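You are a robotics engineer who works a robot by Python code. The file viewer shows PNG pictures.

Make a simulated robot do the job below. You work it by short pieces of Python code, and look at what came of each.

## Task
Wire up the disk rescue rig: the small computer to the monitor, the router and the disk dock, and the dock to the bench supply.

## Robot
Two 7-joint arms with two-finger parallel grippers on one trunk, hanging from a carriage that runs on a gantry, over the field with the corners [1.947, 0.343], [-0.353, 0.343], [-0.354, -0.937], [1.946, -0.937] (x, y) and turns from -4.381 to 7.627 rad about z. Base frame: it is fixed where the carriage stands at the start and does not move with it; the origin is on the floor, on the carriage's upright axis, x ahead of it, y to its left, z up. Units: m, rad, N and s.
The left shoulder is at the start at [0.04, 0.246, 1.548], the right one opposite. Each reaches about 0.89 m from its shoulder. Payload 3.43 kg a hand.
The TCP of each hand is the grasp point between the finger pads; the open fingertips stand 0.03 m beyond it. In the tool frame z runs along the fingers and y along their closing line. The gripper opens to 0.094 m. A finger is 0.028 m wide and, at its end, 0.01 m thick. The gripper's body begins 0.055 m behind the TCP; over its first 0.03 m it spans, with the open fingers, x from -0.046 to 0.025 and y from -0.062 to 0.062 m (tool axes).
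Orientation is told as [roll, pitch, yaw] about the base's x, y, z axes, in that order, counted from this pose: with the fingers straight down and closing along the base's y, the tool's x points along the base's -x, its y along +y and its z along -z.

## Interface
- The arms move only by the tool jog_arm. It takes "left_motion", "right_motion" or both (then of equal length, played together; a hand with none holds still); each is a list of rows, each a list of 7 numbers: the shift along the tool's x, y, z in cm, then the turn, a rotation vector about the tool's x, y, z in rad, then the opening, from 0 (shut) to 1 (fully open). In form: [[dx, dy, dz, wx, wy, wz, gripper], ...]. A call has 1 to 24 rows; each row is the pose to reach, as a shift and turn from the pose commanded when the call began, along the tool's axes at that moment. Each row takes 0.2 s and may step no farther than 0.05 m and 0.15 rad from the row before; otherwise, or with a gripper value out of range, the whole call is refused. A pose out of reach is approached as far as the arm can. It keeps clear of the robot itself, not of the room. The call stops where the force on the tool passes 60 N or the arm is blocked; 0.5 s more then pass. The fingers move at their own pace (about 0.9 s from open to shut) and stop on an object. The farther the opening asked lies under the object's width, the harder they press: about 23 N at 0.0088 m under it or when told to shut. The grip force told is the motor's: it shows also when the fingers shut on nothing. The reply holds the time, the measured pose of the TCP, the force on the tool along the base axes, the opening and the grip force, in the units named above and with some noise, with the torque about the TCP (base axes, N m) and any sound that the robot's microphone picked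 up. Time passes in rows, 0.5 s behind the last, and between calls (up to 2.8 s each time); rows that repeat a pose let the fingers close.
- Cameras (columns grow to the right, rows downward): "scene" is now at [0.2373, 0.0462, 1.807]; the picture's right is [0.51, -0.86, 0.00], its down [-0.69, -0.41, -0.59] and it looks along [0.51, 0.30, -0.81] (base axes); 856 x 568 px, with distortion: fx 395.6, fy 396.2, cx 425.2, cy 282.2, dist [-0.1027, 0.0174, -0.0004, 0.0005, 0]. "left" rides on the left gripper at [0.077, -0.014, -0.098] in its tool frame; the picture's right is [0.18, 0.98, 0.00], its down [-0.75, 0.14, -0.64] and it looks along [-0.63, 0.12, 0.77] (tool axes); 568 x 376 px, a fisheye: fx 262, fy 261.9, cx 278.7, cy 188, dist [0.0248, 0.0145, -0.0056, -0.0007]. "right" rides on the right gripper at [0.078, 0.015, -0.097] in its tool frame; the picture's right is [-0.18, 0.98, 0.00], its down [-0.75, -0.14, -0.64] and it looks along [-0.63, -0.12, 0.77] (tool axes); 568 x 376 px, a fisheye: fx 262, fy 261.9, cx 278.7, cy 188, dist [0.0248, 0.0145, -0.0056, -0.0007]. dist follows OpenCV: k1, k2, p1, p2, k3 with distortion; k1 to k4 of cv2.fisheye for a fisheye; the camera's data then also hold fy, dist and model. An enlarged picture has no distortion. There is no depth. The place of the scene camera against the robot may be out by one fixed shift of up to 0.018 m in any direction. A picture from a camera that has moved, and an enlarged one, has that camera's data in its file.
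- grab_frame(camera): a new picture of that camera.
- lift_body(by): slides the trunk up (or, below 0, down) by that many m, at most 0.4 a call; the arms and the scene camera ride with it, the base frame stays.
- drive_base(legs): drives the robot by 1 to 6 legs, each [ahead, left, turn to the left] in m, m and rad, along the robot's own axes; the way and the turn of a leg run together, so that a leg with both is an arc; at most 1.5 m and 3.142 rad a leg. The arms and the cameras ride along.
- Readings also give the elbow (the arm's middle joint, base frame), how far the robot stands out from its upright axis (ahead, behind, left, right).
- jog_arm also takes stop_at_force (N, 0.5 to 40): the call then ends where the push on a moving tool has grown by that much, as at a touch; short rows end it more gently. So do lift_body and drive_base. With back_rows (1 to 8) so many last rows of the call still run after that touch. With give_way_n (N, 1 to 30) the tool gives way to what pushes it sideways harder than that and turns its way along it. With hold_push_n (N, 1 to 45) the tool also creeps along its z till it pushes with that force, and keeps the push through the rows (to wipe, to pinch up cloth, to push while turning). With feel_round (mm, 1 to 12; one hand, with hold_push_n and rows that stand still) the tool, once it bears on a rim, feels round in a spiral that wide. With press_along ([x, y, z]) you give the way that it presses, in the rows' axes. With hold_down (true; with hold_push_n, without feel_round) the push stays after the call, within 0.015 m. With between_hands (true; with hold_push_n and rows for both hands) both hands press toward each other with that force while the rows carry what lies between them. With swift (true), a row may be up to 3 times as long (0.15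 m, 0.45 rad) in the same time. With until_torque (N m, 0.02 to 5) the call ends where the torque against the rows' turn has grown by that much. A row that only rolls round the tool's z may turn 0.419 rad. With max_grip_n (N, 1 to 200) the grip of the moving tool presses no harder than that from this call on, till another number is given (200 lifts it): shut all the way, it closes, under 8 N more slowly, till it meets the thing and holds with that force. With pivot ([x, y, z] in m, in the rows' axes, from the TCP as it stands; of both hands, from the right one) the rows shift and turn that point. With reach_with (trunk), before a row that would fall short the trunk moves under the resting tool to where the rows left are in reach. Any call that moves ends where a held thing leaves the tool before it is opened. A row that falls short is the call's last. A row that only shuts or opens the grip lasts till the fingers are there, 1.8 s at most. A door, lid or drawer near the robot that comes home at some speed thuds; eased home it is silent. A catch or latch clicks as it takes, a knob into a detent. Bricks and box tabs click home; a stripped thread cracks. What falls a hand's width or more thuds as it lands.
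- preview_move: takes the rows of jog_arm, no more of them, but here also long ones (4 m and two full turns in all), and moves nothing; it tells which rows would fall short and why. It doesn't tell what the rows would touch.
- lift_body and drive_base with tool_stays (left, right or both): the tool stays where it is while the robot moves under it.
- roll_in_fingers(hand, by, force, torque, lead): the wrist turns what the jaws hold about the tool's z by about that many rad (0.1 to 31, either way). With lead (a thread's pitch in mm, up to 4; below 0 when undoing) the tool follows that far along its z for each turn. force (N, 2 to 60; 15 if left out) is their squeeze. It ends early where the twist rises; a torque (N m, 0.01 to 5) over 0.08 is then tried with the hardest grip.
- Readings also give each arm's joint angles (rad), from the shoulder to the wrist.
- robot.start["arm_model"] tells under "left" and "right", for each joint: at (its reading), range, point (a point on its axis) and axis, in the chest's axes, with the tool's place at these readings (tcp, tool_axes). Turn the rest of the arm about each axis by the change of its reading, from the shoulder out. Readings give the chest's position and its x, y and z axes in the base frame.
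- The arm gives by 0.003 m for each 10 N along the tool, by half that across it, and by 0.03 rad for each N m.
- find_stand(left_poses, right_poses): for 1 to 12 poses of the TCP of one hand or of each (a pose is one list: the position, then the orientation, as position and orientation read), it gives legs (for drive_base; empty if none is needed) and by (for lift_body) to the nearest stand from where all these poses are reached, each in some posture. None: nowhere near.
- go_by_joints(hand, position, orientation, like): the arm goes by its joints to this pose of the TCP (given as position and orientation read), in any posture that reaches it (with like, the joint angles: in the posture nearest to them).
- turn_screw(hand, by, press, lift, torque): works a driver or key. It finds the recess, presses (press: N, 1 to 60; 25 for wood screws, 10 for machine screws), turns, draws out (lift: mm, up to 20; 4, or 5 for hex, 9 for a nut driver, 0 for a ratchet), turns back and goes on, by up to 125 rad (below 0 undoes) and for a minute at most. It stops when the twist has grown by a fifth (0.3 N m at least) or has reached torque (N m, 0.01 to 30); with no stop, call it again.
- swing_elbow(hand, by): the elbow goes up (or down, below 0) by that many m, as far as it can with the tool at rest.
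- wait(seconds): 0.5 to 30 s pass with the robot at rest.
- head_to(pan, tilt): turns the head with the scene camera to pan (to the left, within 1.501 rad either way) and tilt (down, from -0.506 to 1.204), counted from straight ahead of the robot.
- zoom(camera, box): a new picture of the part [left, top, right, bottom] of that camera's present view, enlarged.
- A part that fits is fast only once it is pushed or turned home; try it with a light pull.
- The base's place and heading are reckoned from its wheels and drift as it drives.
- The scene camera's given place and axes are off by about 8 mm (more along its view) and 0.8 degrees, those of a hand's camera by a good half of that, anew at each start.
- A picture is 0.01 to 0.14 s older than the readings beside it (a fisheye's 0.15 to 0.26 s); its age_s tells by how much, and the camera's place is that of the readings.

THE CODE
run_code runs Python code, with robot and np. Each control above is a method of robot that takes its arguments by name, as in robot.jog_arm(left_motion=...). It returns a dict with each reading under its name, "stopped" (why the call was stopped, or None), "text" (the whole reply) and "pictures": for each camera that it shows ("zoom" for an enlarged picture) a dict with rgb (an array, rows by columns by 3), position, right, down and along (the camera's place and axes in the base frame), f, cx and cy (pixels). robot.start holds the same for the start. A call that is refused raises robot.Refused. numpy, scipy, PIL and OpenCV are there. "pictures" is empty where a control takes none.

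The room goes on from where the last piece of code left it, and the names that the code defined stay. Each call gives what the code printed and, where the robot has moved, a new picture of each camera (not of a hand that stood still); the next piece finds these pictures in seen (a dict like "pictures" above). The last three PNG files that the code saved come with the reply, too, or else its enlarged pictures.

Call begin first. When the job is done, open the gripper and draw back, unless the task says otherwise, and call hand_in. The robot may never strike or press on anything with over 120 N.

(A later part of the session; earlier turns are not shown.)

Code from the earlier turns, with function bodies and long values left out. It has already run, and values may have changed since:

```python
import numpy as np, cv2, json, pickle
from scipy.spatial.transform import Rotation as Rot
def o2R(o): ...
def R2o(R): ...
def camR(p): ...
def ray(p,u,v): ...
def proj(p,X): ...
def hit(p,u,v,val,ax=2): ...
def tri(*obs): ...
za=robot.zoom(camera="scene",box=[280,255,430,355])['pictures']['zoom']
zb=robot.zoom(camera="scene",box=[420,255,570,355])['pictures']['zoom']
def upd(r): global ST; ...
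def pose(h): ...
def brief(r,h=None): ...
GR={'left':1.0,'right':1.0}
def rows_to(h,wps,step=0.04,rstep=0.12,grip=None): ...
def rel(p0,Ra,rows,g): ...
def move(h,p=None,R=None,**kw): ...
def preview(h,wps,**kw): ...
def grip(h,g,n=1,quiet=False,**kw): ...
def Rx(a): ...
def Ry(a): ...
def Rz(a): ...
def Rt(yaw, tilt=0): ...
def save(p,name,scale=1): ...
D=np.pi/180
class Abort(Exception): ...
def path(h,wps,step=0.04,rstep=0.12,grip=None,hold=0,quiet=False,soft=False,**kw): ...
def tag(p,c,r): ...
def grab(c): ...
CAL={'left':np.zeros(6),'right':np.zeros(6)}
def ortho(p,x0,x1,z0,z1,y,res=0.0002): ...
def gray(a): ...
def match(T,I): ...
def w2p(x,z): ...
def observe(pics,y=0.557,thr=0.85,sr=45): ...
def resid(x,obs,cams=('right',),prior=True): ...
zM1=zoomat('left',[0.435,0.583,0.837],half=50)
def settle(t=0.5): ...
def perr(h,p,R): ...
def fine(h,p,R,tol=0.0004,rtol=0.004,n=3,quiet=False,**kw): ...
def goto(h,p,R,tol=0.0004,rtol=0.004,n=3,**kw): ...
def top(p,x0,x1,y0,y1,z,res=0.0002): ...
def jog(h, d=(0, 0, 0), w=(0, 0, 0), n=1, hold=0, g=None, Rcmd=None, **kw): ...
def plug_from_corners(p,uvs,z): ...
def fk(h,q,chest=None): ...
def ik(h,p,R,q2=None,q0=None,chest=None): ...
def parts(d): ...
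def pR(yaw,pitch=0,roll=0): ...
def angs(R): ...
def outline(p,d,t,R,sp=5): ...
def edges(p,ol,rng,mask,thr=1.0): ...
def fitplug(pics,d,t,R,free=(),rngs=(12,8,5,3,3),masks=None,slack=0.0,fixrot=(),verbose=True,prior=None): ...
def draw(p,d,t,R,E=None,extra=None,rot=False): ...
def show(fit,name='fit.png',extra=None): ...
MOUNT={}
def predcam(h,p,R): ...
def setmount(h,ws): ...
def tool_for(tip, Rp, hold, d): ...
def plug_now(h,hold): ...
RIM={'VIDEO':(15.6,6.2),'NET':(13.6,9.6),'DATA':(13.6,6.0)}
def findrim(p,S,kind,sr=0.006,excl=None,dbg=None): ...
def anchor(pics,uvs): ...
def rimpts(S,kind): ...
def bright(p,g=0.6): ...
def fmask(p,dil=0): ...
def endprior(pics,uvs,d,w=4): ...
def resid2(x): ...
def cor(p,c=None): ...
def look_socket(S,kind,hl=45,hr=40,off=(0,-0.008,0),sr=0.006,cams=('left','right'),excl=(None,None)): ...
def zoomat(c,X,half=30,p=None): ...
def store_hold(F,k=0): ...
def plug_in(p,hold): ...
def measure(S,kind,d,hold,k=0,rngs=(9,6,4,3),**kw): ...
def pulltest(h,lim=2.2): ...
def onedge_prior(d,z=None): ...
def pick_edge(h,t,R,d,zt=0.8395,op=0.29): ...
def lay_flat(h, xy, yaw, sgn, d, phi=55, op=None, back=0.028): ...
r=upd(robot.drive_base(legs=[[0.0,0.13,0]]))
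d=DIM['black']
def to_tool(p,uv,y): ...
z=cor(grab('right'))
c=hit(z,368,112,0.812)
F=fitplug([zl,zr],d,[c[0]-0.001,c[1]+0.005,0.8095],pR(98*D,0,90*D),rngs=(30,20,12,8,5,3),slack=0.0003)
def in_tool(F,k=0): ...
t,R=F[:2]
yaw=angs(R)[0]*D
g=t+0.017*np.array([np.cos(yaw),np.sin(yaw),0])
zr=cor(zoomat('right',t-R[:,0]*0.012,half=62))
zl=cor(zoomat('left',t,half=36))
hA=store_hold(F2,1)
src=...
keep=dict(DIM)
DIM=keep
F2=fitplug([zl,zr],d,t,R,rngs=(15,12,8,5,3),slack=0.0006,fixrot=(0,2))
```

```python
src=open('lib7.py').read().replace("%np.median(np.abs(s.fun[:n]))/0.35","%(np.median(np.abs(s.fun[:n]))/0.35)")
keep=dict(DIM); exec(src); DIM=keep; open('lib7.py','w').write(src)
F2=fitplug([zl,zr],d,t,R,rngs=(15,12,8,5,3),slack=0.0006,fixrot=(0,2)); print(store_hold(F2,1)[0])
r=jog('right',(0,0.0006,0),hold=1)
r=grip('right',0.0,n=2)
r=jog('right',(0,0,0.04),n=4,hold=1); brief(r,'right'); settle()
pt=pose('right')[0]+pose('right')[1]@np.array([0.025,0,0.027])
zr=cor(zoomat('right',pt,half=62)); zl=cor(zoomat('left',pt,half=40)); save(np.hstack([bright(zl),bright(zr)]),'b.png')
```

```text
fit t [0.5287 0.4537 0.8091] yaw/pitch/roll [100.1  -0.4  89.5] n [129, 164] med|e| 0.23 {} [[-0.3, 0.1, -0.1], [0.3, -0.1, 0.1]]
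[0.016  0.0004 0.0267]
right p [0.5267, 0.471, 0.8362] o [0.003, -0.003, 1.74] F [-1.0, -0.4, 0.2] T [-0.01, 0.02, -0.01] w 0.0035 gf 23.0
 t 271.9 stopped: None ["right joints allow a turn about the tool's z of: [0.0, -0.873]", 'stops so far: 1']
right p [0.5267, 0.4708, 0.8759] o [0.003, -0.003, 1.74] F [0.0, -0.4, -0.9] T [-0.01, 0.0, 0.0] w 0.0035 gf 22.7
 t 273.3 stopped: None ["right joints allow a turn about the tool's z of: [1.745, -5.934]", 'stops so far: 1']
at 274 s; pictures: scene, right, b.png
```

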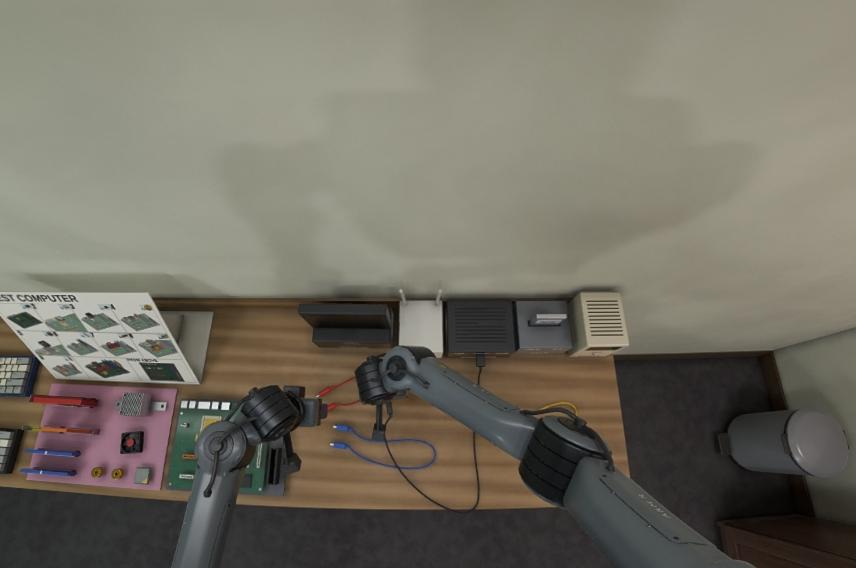

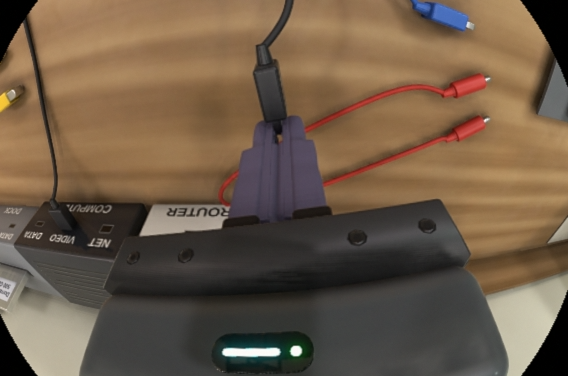

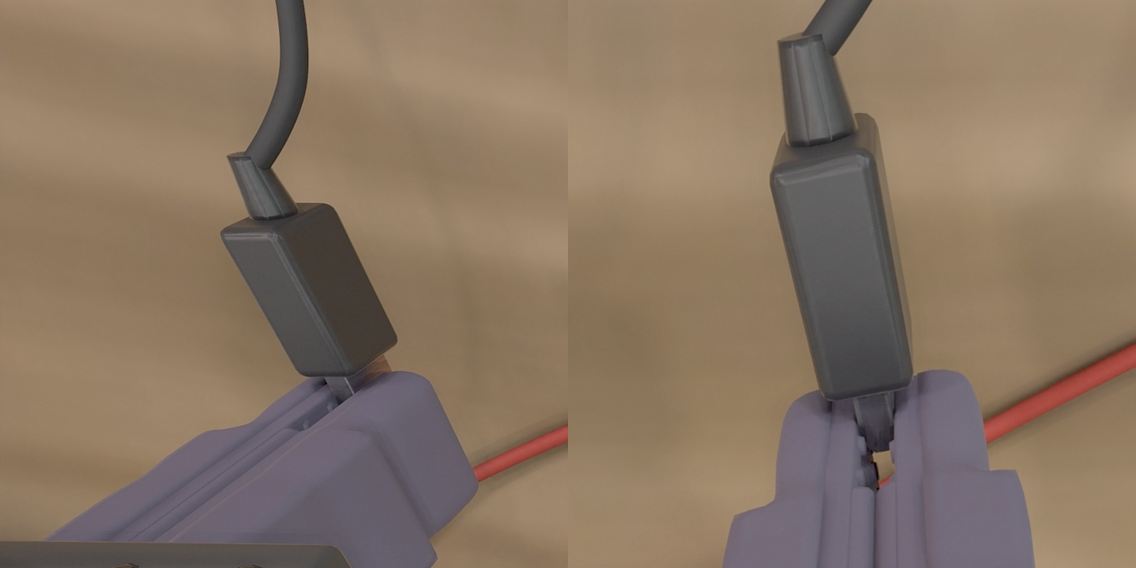

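```python
def Rlean(yaw,lean,tilt=0):
    fw=np.array([np.cos(yaw),np.sin(yaw),0]); return Rot.from_rotvec(fw*lean).as_matrix()@Rt(yaw,tilt)   # lean>0: hand leans to the right of the heading
t0,R0_=pose('right'); Rp=Rt(0).T@pR(0,0,-90*D)
F3=fitplug([zl,zr],d,t0+R0_@np.array([0.0165,0,0.0267]),R0_@Rp,rngs=(15,12,8,5,3),slack=0.0006); hA=store_hold(F3,1); print(hA[0],angs(Rt(0)@hA[1]))
RA=Rlean(90*D,45*D); pA=np.array([0.61,0.44,0.89])-RA@hA[0]
holdB=(np.array([-0.020,0,0.024]),Rt(0).T@pR(0,-14*D))
move('right',pA,RA,rstep=0.08,step=0.02,hold=1); settle()
t,R=plug_now('right',hA); print(t,angs(R))
RB=R@holdB[1].T; pB=t-RB@holdB[0]; print(pB,RB[:,2])
GR['left']=0.36
preview('left',[(pB-RB[:,2]*0.09,RB),(pB-RB[:,2]*0.04,RB),(pB-RB[:,2]*0.02,RB),(pB,RB)])
```

```text
fit t [0.5293 0.4531 0.8497] yaw/pitch/roll [ 99.1  -0.2 -92.5] n [110, 146] med|e| 0.48 {} [[0.4, 0.0, -0.0], [-0.4, -0.0, 0.0]]
[0.017 0.    0.026] [ -0.6369  -0.21   -92.582 ]
right p [0.6268, 0.4581, 0.9081] o [0.788, -0.002, 1.568] F [0.4, 0.2, 0.6] T [-0.02, 0.01, -0.02] w 0.0035 gf 23.2
 t 276.4 stopped: None ["right joints allow a turn about the tool's z of: [2.094, -5.585]", 'stops so far: 1']
[0.6085 0.4409 0.8896] [ 89.5371  -0.5411 -47.6622]
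[0.5947 0.4159 0.9023] [ 0.7191  0.2299 -0.6557]
every row is in reach
at 277 s; pictures: scene, right
```

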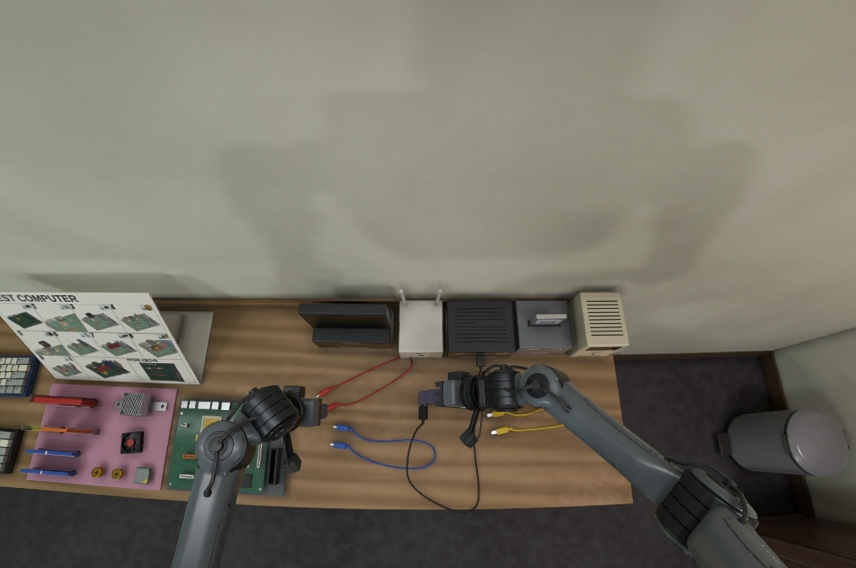

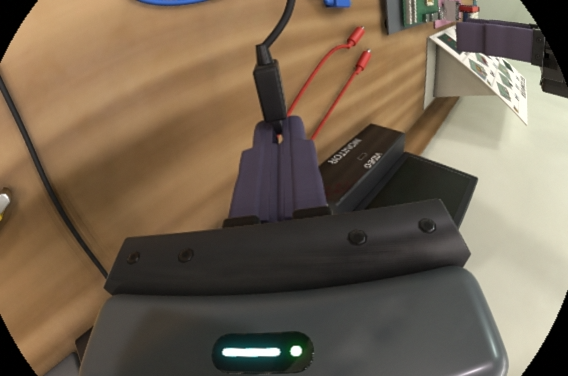

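```python
path('left',[(pB-RB[:,2]*0.09,RB),(pB-RB[:,2]*0.03,RB)],step=0.025,rstep=0.1,grip=0.36,hold=1); settle()
c=t-R[:,0]*0.014
zl=cor(zoomat('left',c,half=50)); zr=cor(zoomat('right',c,half=56))
t,R=plug_in(zr,hA)
F4=fitplug([zl,zr],d,t,R,rngs=(15,12,8,5,3),slack=0.0006); show(F4)
hB=store_hold(F4,0); print('in left tool',hB[0],angs(Rt(0)@hB[1])); print('in right',store_hold(F4,1)[0],angs(Rt(0)@store_hold(F4,1)[1]))
```

```text
left p [0.5742, 0.4062, 0.9238] o [-0.845, -0.151, 1.74] F [-0.3, 0.1, 0.2] T [-0.01, -0.01, 0.0] w 0.0339 gf 0.0
 t 279.7 stopped: None ["left joints allow a turn about the tool's z of: [5.236, -0.349]", 'stops so far: 1']
fit t [0.6089 0.4385 0.8916] yaw/pitch/roll [ 89.5   0.5 -45.4] n [134, 163] med|e| 0.42 {} [[0.3, 0.8, 0.1], [-0.3, -0.8, -0.1]]
in left tool [-0.0197  0.0006  0.0533] [ -0.8044 -13.0643   2.035 ]
in right [0.0178 0.0007 0.0243] [  0.046    0.5322 -90.4011]
at 280 s; pictures: scene, left, fit.png
```

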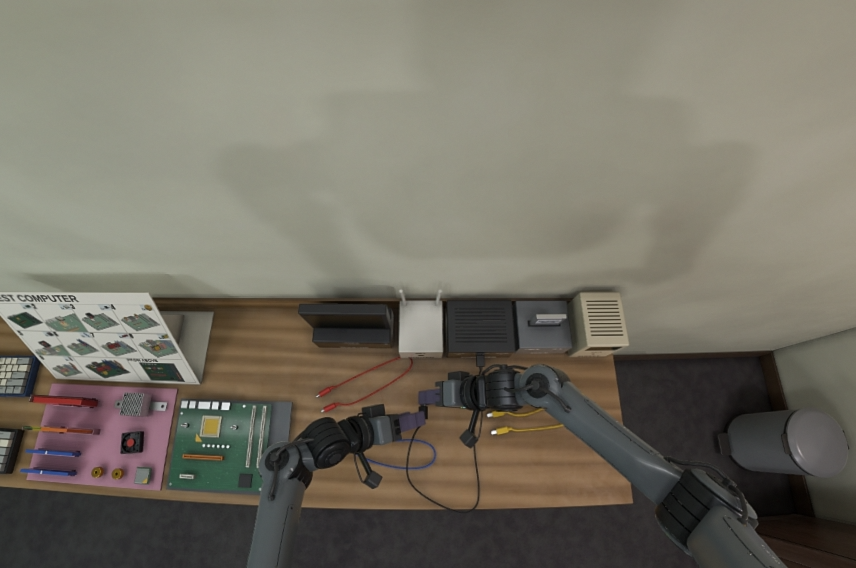

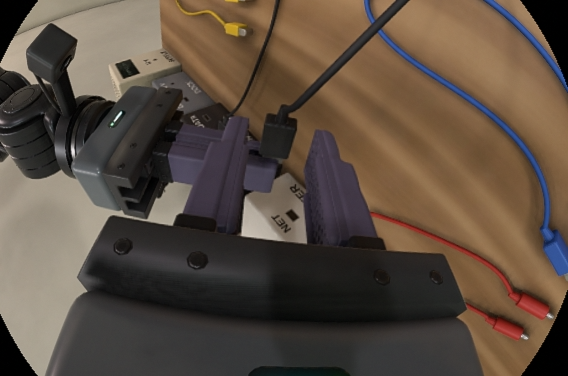

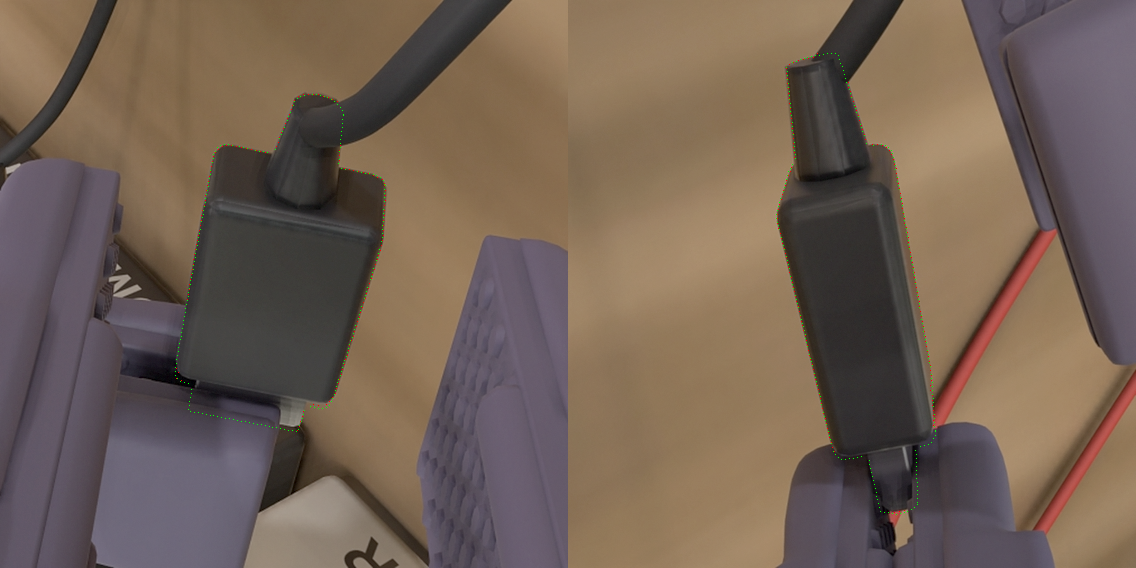

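```python
def reljog(h,dt,dR,n=6,hold=1,**kw):
    w=Rot.from_matrix(dR).as_rotvec()
    rows=[[*(float(x) for x in dt*100*i/n),*(float(x) for x in w*i/n),float(GR[h])] for i in range(1,n+1)]; rows+=[rows[-1]]*hold
    return upd(robot.jog_arm(**{h+'_motion':rows},**kw))
def take_over(B,A,hB,holdB,d):
    dR=hB[1]@holdB[1].T; dt=hB[0]-dR@holdB[0]
    r=reljog(B,dt,dR,n=8,stop_at_force=3); brief(r,B)
    if r['stopped'] or 'out of reach' in r['text']: raise Abort('approach')
    settle()
    r=grip(B,0.0,n=2); brief(r,A)
    if abs(r[B+'_width']-d['W']/1000)>0.002: raise Abort('width')
take_over('left','right',hB,holdB,d)
zl=cor(zoomat('left',c,half=50)); zr=cor(zoomat('right',c,half=56)); save(np.hstack([bright(zl),bright(zr)]),'b.png')
r=grip('right',0.2,n=3)
RA=pose('right')[1]
r=jog('right',-RA[:,2]*0.05+[0,0.008,0],n=6,hold=1); brief(r)
```

```text
left p [0.5951, 0.4149, 0.9024] o [-0.812, -0.185, 1.74] F [0.5, 0.6, 0.1] T [-0.01, 0.0, 0.0] w 0.0339 gf 0.0
 t 282.3 stopped: None ["left joints allow a turn about the tool's z of: [5.411, -0.175]", 'stops so far: 1']
left p [0.5953, 0.4147, 0.9027] o [-0.814, -0.186, 1.74] F [0.7, -0.5, 1.1] T [0.07, 0.0, -0.03] w 0.0189 gf 23.4
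 t 283.7 stopped: None ["left joints allow a turn about the tool's z of: [5.411, -0.175]", 'stops so far: 1']
right p [0.6267, 0.458, 0.9077] o [0.785, -0.001, 1.567] F [-0.7, 0.5, -0.9] T [0.06, 0.01, -0.04] w 0.0035 gf 22.9
 t 283.7 stopped: None ["left joints allow a turn about the tool's z of: [5.411, -0.175]", 'stops so far: 1']
right p [0.6267, 0.4583, 0.9077] o [0.785, -0.002, 1.576] F [0.3, -0.6, -0.7] T [0.0, -0.04, -0.02] w 0.0184 gf 0.1
 t 284.9 stopped: None ["right joints allow a turn about the tool's z of: [2.094, -5.585]", 'stops so far: 1']
left p [0.5948, 0.4149, 0.9025] o [-0.812, -0.184, 1.742] F [-0.3, 0.5, 1.0] T [0.01, 0.0, 0.0] w 0.0191 gf 22.6
right p [0.6629, 0.466, 0.9443] o [0.785, 0.0, 1.576] F [-0.2, 0.2, 0.7] T [0.0, -0.01, -0.01] w 0.0184 gf 0.1
 t 286.6 stopped: None ["right joints allow a turn about the tool's z of: [1.92, -5.585]", 'stops so far: 1']
at 287 s; pictures: scene, right, left, b.png
```

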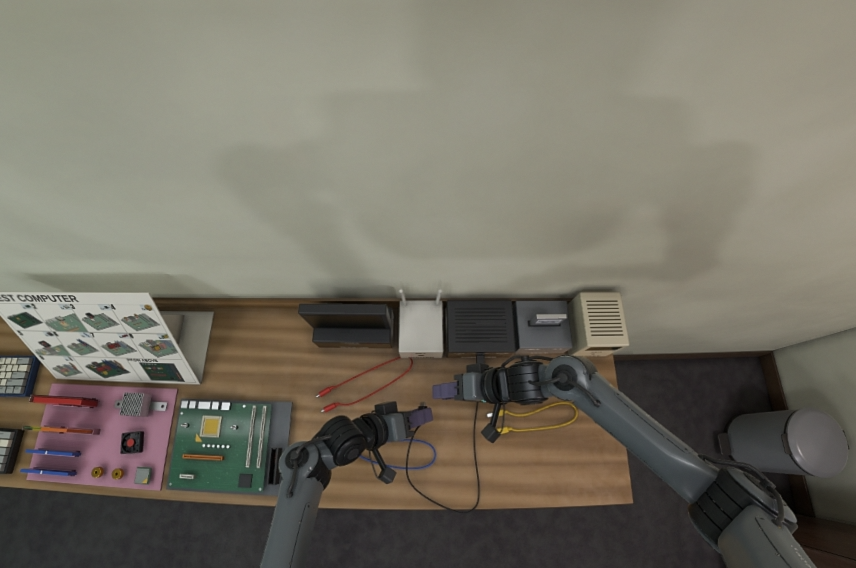

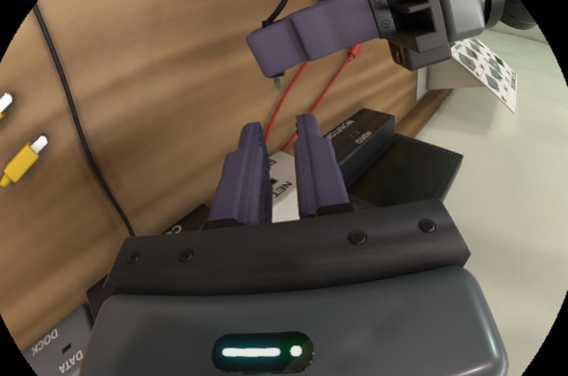

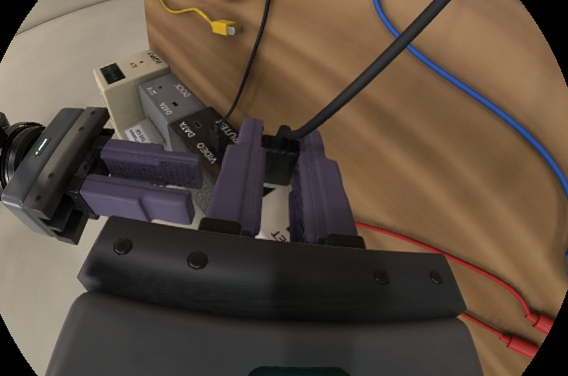

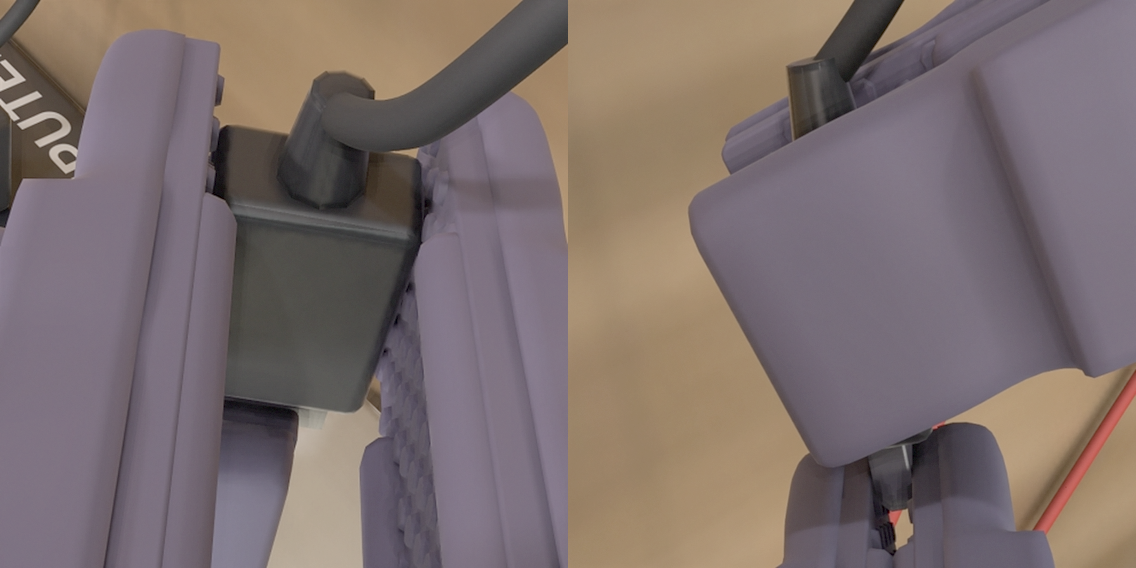

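```python
print('base front top',hit(za,270,372,0.5812,1)); zt=hit(za,270,372,0.5812,1)[2]
sb=hit(za,275,311,zt); print('screen bottom front',sb,'top',hit(za,220,176,sb[1],1))
print('socket',hit(za,279,398,0.5812,1),hit(cor(zM1),266,282,0.840))
print('supply top',hit(zb,745,327,0.5577,1),'dock top',hit(zb,440,372,0.5676,1),'disk',hit(zb,440,275,hit(zb,440,372,0.5676,1)[2]))
print('router top',hit(za,620,400,0.5575,1))
SM=np.array([0.437,0.586,0.840])
p,Rr=tool_for(SM-[0,0.04,0],pR(90*D),holdB,d)
preview('left',[([0.52,0.46,0.89],Rr),(p,Rr),(p+[0,0.05,0],Rr)])
preview('right',[([0.66,0.46,0.92],Rt(130*D,30*D)),([0.56,0.48,0.87],Rt(158*D,38*D))])
```

```text
base front top [0.4321 0.5812 0.8616]
screen bottom front [0.4307 0.6141 0.8616] top [0.4326 0.6141 0.9842]
socket [0.4306 0.5812 0.834 ] [0.4378 0.5855 0.84  ]
supply top [1.0156 0.5577 0.9275] dock top [0.8894 0.5676 0.8694] disk [0.8957 0.6198 0.8694]
router top [0.5996 0.5575 0.8724]
every row is in reach
every row is in reach
at 287 s; pictures: scene
```

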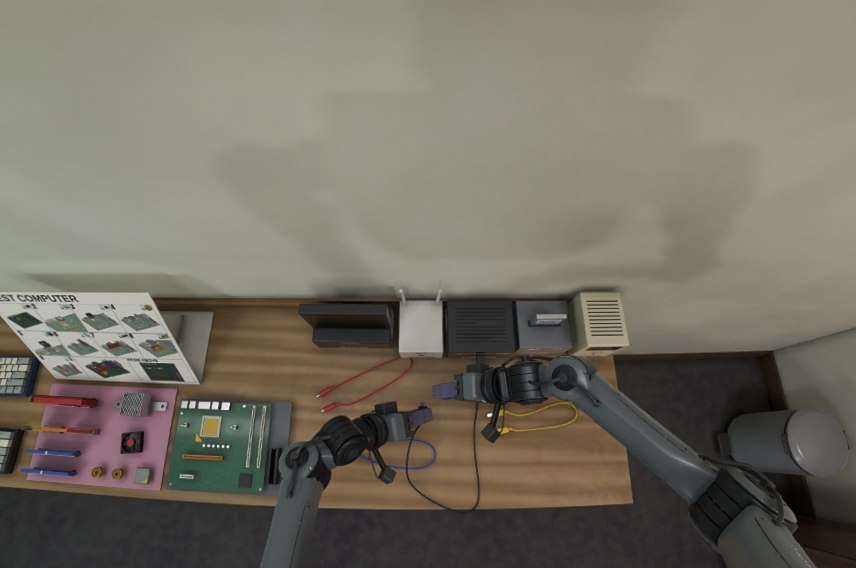

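```python
path('left',[([0.52,0.46,0.89],Rr),(p,Rr)],step=0.02,rstep=0.08,hold=1); fine('left',p,Rr,n=1)
path('right',[([0.66,0.46,0.92],Rt(130*D,30*D)),([0.56,0.48,0.87],Rt(158*D,38*D))],grip=1.0,hold=1); settle()
S,ps=look_socket(SM,'VIDEO',hl=60,hr=48,off=(0,-0.038,0),sr=0.007)
t,R=plug_in(ps[0],holdB)
F=fitplug(ps,d,t,R,rngs=(10,8,5,3,3),fixrot=(0,)); show(F,extra=rimpts(S,'VIDEO'))
hold=store_hold(F); print(hold[0],angs(Rt(0)@hold[1])); print((F[0]+F[1][:,0]*d['bl']/1000-S)*1000)
```

```text
left p [0.4371, 0.5122, 0.8572] o [0.002, -0.242, 1.57] F [-0.2, 1.2, -0.1] T [-0.01, -0.02, -0.02] w 0.0191 gf 23.1
 t 290.5 stopped: None ["left joints allow a turn about the tool's z of: [5.76, -0.873]", 'stops so far: 1']
left p [0.4383, 0.5102, 0.8597] o [0.002, -0.242, 1.57] F [0.4, -1.2, 0.6] T [0.01, 0.03, -0.03] w 0.0191 gf 22.6
 t 292.0 stopped: None ['stops so far: 1']
right p [0.5612, 0.4789, 0.8686] o [0.005, -0.662, 2.749] F [0.4, -0.3, -0.3] T [-0.01, -0.02, -0.01] w 0.094 gf 0.1
 t 295.5 stopped: None ["right joints allow a turn about the tool's z of: [3.316, -4.363]", 'stops so far: 1']
socket [0.4364 0.5854 0.8407] [0.0006, 0.0006] [0.78, 0.98]
fit t [0.4375 0.5336 0.8409] yaw/pitch/roll [89.4  0.3  0.3] n [43, 21] med|e| 0.29 {} 
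[-0.0183 -0.      0.0238] [ -0.6151 -13.6436  -0.1468]
[  1.2412 -42.462    0.2097]
at 296 s; pictures: scene, right, left, rim.png, fit.png
```

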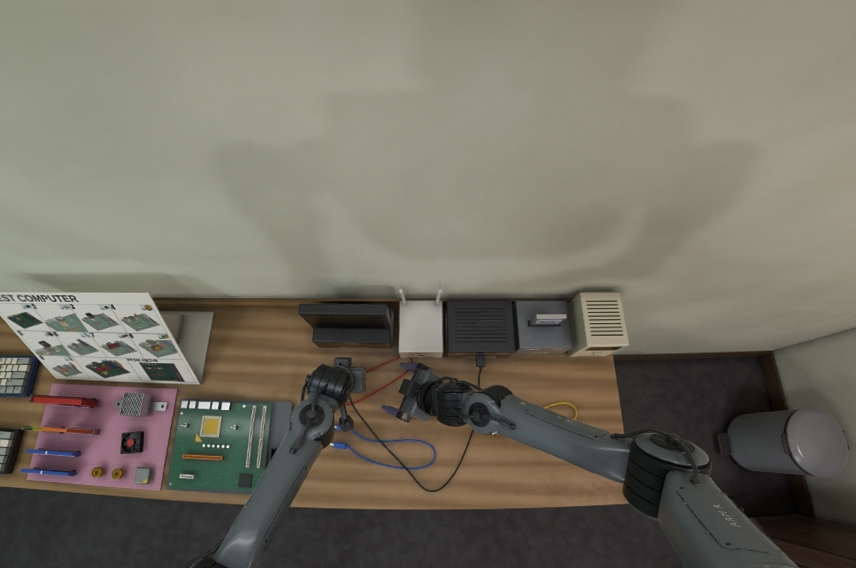

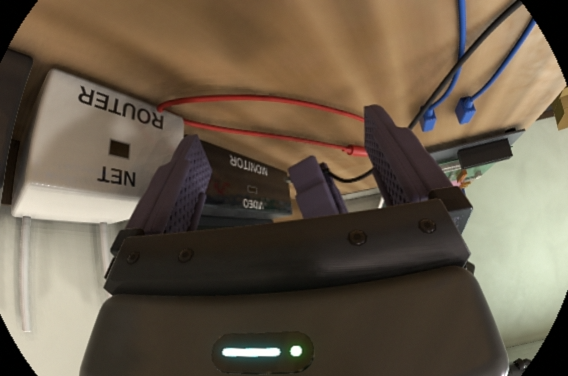

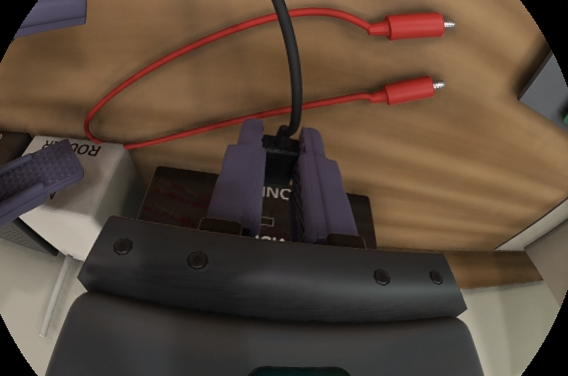

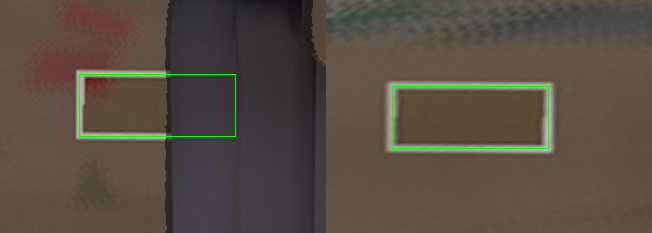

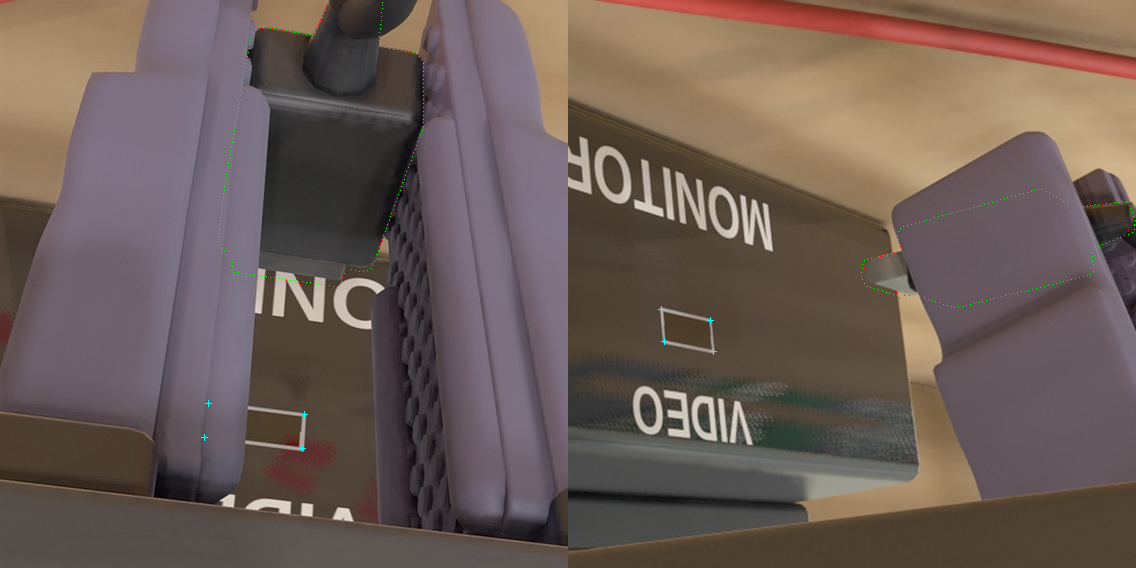

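```python
def gmask(p,tp,T,W,own):
    m=np.zeros(p['rgb'].shape[:2],np.uint8); cy=(T.T@(p['position']-tp))[1]
    for s_ in(-1,1):
        if not own and s_*cy<0: continue
        boxes=[(0.0152,W/2+0.0003,W/2+0.011,-0.03,0.031),(0.0162,W/2-0.0018,W/2+0.017,-0.04,0.007)]
        for hx,y0,y1,z0,z1 in boxes:
            P=np.array([[x,s_*y,z] for x in(-hx,hx) for y in(y0,y1) for z in(z0,z1)])@T.T+tp
            cv2.fillConvexPoly(m,cv2.convexHull(np.round(proj(p,P)).astype(np.int32)),1)
    return cv2.dilate(m,np.ones((9,9),np.uint8))>0
def masks_for(ps,k,W):
    p=ps[k]; T=p.get('cR',p['tR']); tp=p['position']-T@(MOUNT[p['cam']]['position']+CAL[p['cam']][:3])
    return [gmask(q,tp,T,W,i==k) for i,q in enumerate(ps)]
def measure(S,kind,d,hold,k=0,rngs=(9,6,4,3),fixrot=(0,2),**kw):
    S2,ps=look_socket(S,kind,**kw)
    t,R=plug_in(ps[k],hold); tip=t+R[:,0]*d['bl']/1000; print('tip-S (held model)',np.round((tip-S2)*1000,2),'angles',np.round(angs(R),1))
    ms=masks_for(ps,k,d['W']/1000)
    F=fitplug(ps,d,t,R,fixrot=fixrot,rngs=rngs,masks=ms); t,R=F[:2]; tip=t+R[:,0]*d['bl']/1000; print('tip-S (refit)',np.round((tip-S2)*1000,2))
    ims=[draw(p,d,t,R,e,rimpts(S2,kind) if kind in RIM else [S2]) for p,e in zip(F[3],F[4])]
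    for im,m in zip(ims,ms): im[m]=(im[m]*0.75).astype(np.uint8)
    save(np.hstack(ims),'meas.png')
    return S2,tip-S2,F
hold=(hold[0],Rt(0).T@pR(0,-14.3*D))
r=jog('left',(-0.0012,0.033,0.0003),n=7,hold=1); settle()
S,off,F=measure(S,'VIDEO',d,hold,sr=0.003,hl=55,hr=35,off=(0,-0.024,0),rngs=(10,7,5,4,3))
```

```text
socket [0.436  0.5854 0.8402] [0.0001, 0.0001] [0.83, 0.97]
tip-S (held model) [  0.49 -10.62   1.56] angles [90.  -0.5  0.1]
fit t [0.4362 0.566  0.8405] yaw/pitch/roll [90.  -0.9  0.1] n [70, 30] med|e| 0.49 {} 
tip-S (refit) [  0.13 -10.07   0.17]
at 298 s; pictures: scene, left, rim.png, meas.png
```

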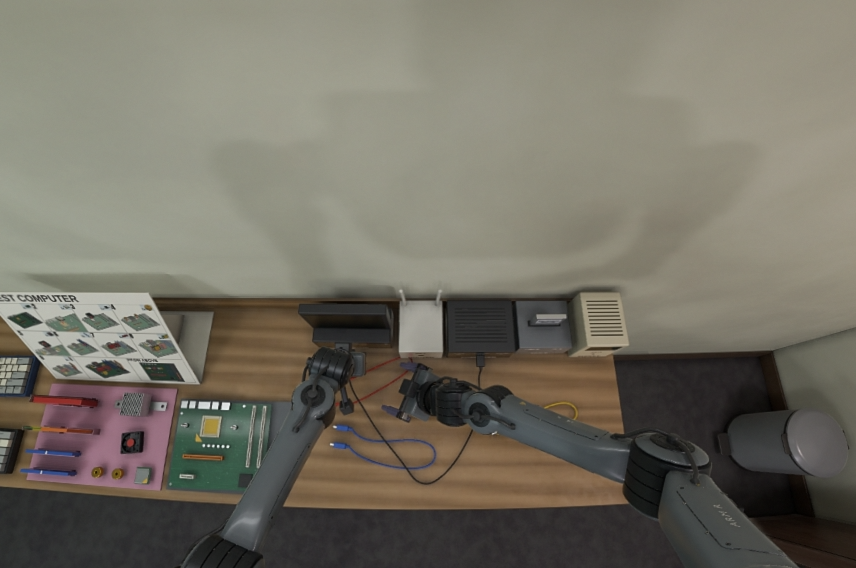

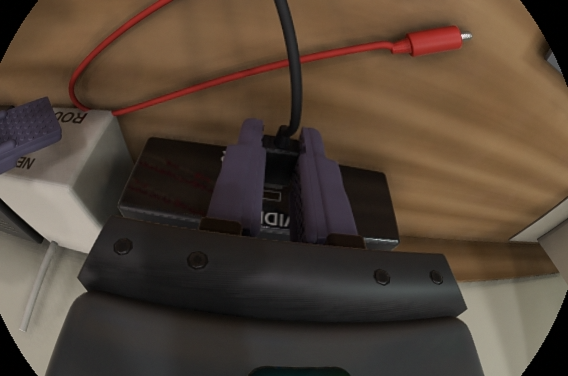

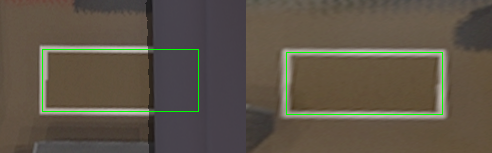

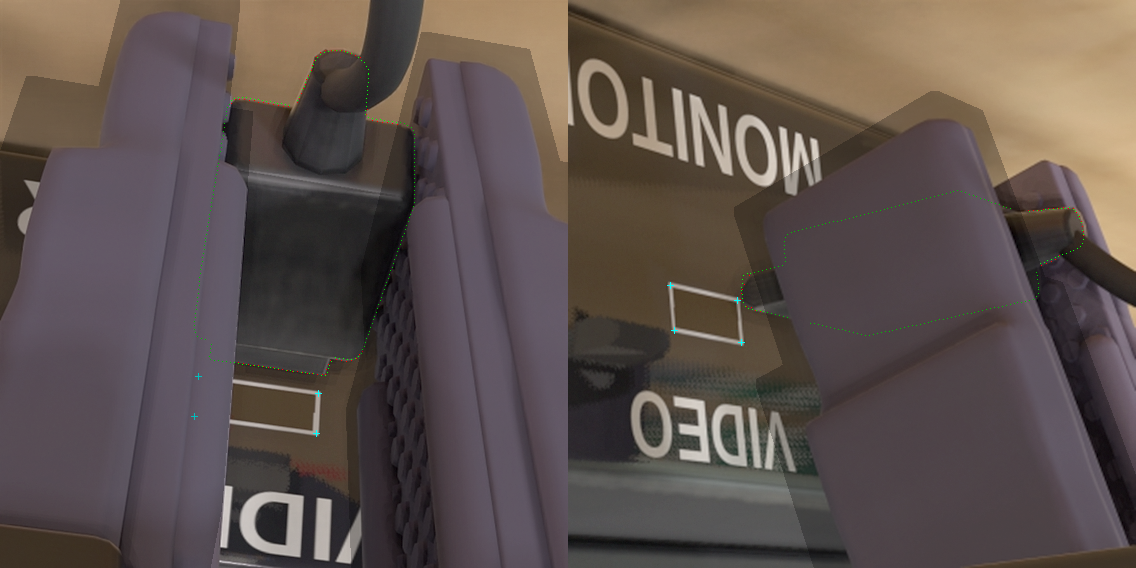

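```python
hold=store_hold(F); print(hold[0])
def depth(h,S,hold,d):
    t,R=plug_now(h,hold); o=(t-S)*1000; print('front face - S',np.round(o,1),'tip depth %.1f'%(o[1]+d['bl'])); return o
def views(S,hl=50,hr=32):
    zl=zoomat('left',S-[0,0.012,0],half=hl); zr=zoomat('right',S-[0,0.012,0],half=hr); save(np.hstack([bright(zl),bright(zr)]),'b.png')
r=jog('left',(-0.0001,0.006,-0.0001),n=3,hold=1); brief(r,'left')
r=jog('left',(0,0.016,0),n=20,stop_at_force=7); brief(r,'left'); depth('left',S,hold,d); views(S)
```

```text
[-0.0186  0.0003  0.0252]
left p [0.4355, 0.5471, 0.8592] o [0.002, -0.242, 1.57] F [-0.1, 0.7, -0.9] T [0.02, 0.01, -0.04] w 0.0191 gf 23.4
 t 299.0 stopped: None ["left joints allow a turn about the tool's z of: [5.76, -0.873]", 'stops so far: 1']
left p [0.436, 0.5574, 0.8601] o [0.002, -0.24, 1.57] F [0.0, -1.3, -0.6] T [-0.02, -0.01, -0.01] w 0.0191 gf 23.1
 t 302.4 stopped: stopped in row 14 (left hand): the force on the tool changed by as much as was asked; the commanded pose now lies on the row's line, as far along as the tool got ["left joints allow a turn about the tool's z of: [5.76, -0.873]", 'stops so far: 1', "stopped in row 14 (left hand): the force on the tool changed by as much as was asked; the commanded pose now lies on the row's line, as far along as the tool got"]
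front face - S [-0.4 -4.  -0.2] tip depth 5.4
at 302 s; pictures: scene, left, b.png
```

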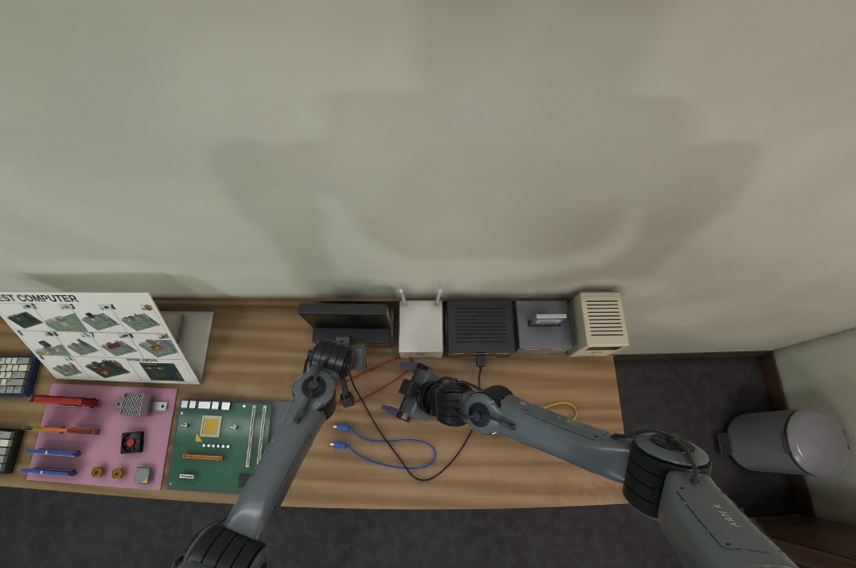

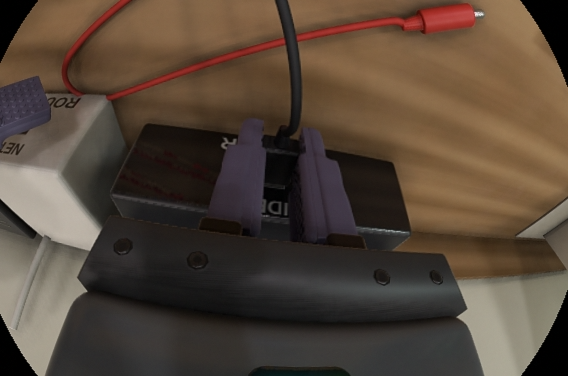

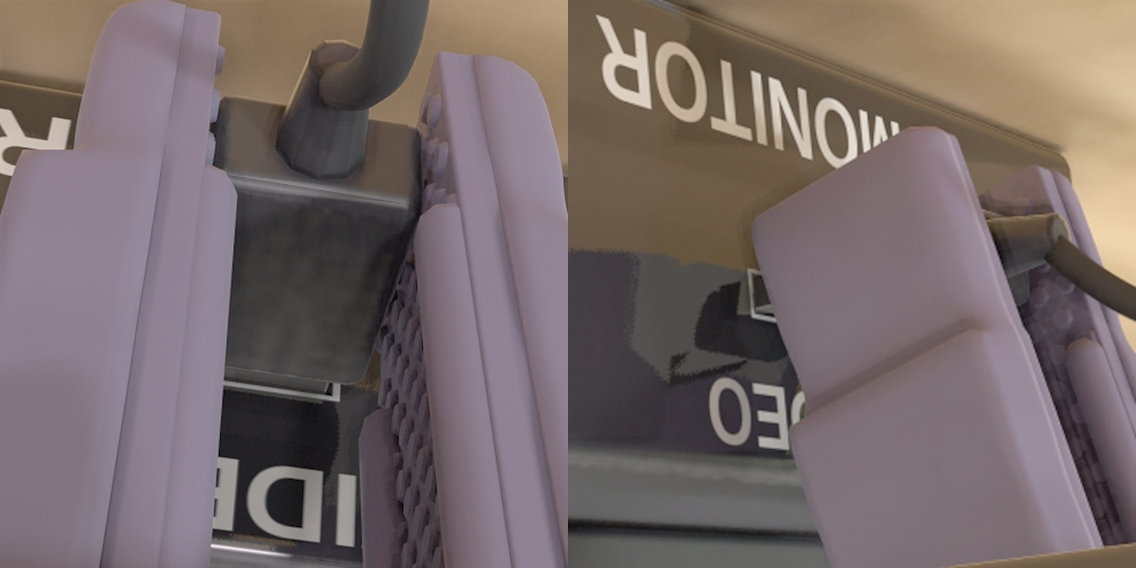

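```python
def heard(r): return [l for l in r['text'].split('\n') if 'heard' in l]
r=jog('left',(0,0.016,0),n=20,stop_at_force=21); brief(r,'left'); depth('left',S,hold,d); views(S)
```

```text
left p [0.4357, 0.5624, 0.8599] o [0.002, -0.229, 1.565] F [-1.0, -17.8, 6.7] T [-0.11, -0.01, -0.04] w 0.0191 gf 22.9
 t 306.6 stopped: None ["left joints allow a turn about the tool's z of: [5.76, -0.873]", 'heard: snap', 'stops so far: 1']
front face - S [-0.6  0.8 -0.6] tip depth 10.2
at 307 s; pictures: scene, left, b.png
```

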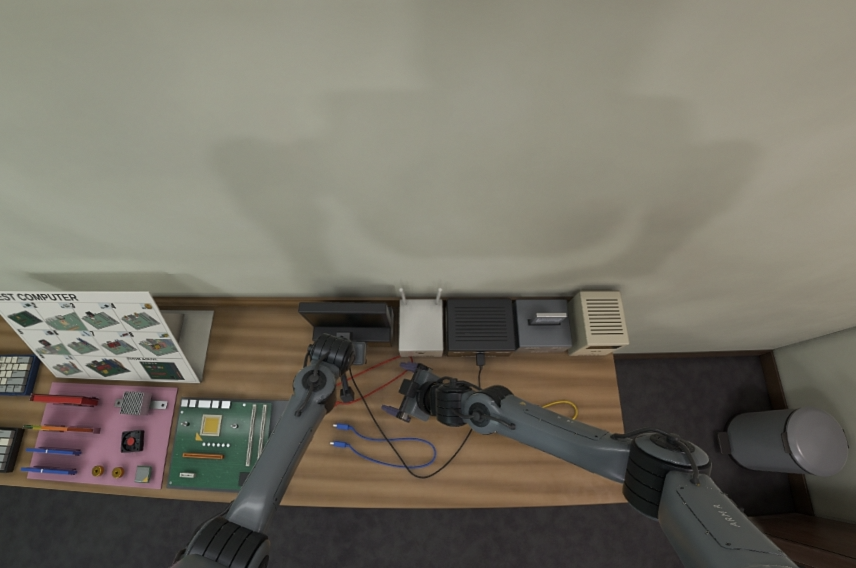

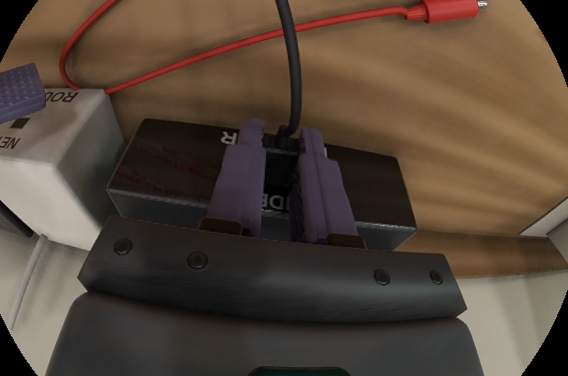

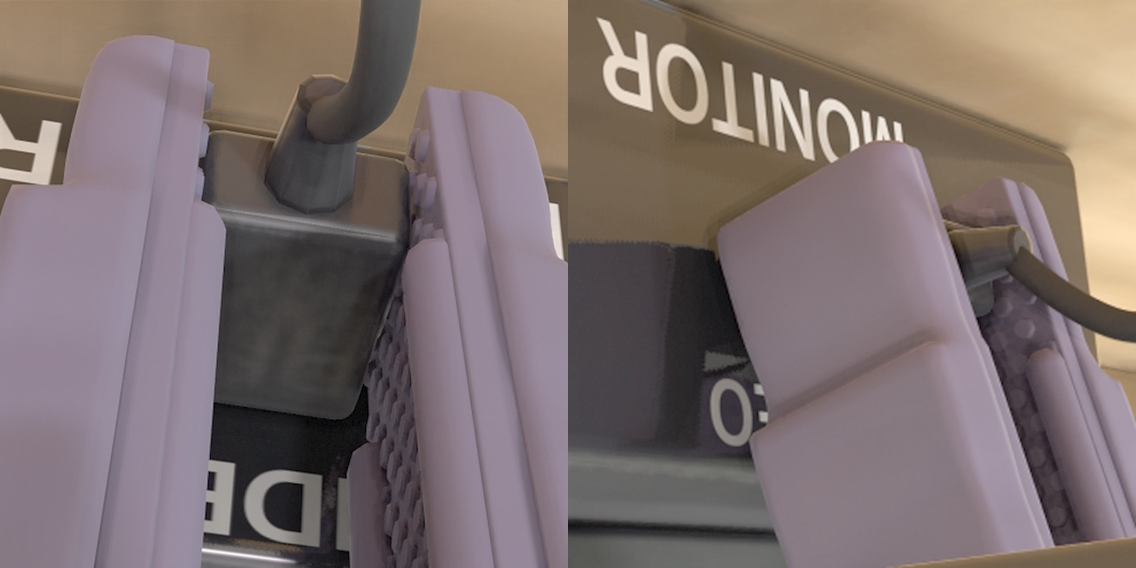

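```python
def release(h,d,S):
    pulltest(h)
    grip(h,(d['W']+9)/94,n=3)
    r=jog(h,(0,-0.010,0.045),n=6,hold=1); brief(r,h)
    settle(); views(S)
release('left',d,S)
```

```text
pull [0.4356, 0.5623, 0.8596] [0.1, -5.8, 2.5] []
  pull [0.4357, 0.5621, 0.8595] [0.0, 3.9, 0.2] []
left p [0.4356, 0.5622, 0.8596] o [0.001, -0.24, 1.57] F [1.8, -1.9, 0.3] T [-0.04, -0.08, -0.07] w 0.0191 gf 23.2
 t 310.4 stopped: None ["left joints allow a turn about the tool's z of: [5.76, -0.873]", 'stops so far: 1']
left p [0.4357, 0.5635, 0.86] o [0.001, -0.247, 1.573] F [0.3, 0.3, -0.6] T [-0.02, 0.03, -0.02] w 0.0281 gf 0.1
 t 311.6 stopped: None ["left joints allow a turn about the tool's z of: [5.76, -0.873]", 'stops so far: 1']
left p [0.435, 0.555, 0.9044] o [-0.001, -0.247, 1.574] F [0.5, -0.3, 0.8] T [0.01, 0.0, -0.04] w 0.0281 gf 0.0
 t 313.2 stopped: None ["left joints allow a turn about the tool's z of: [5.76, -1.047]", 'stops so far: 1']
at 314 s; pictures: scene, right, left, b.png
```

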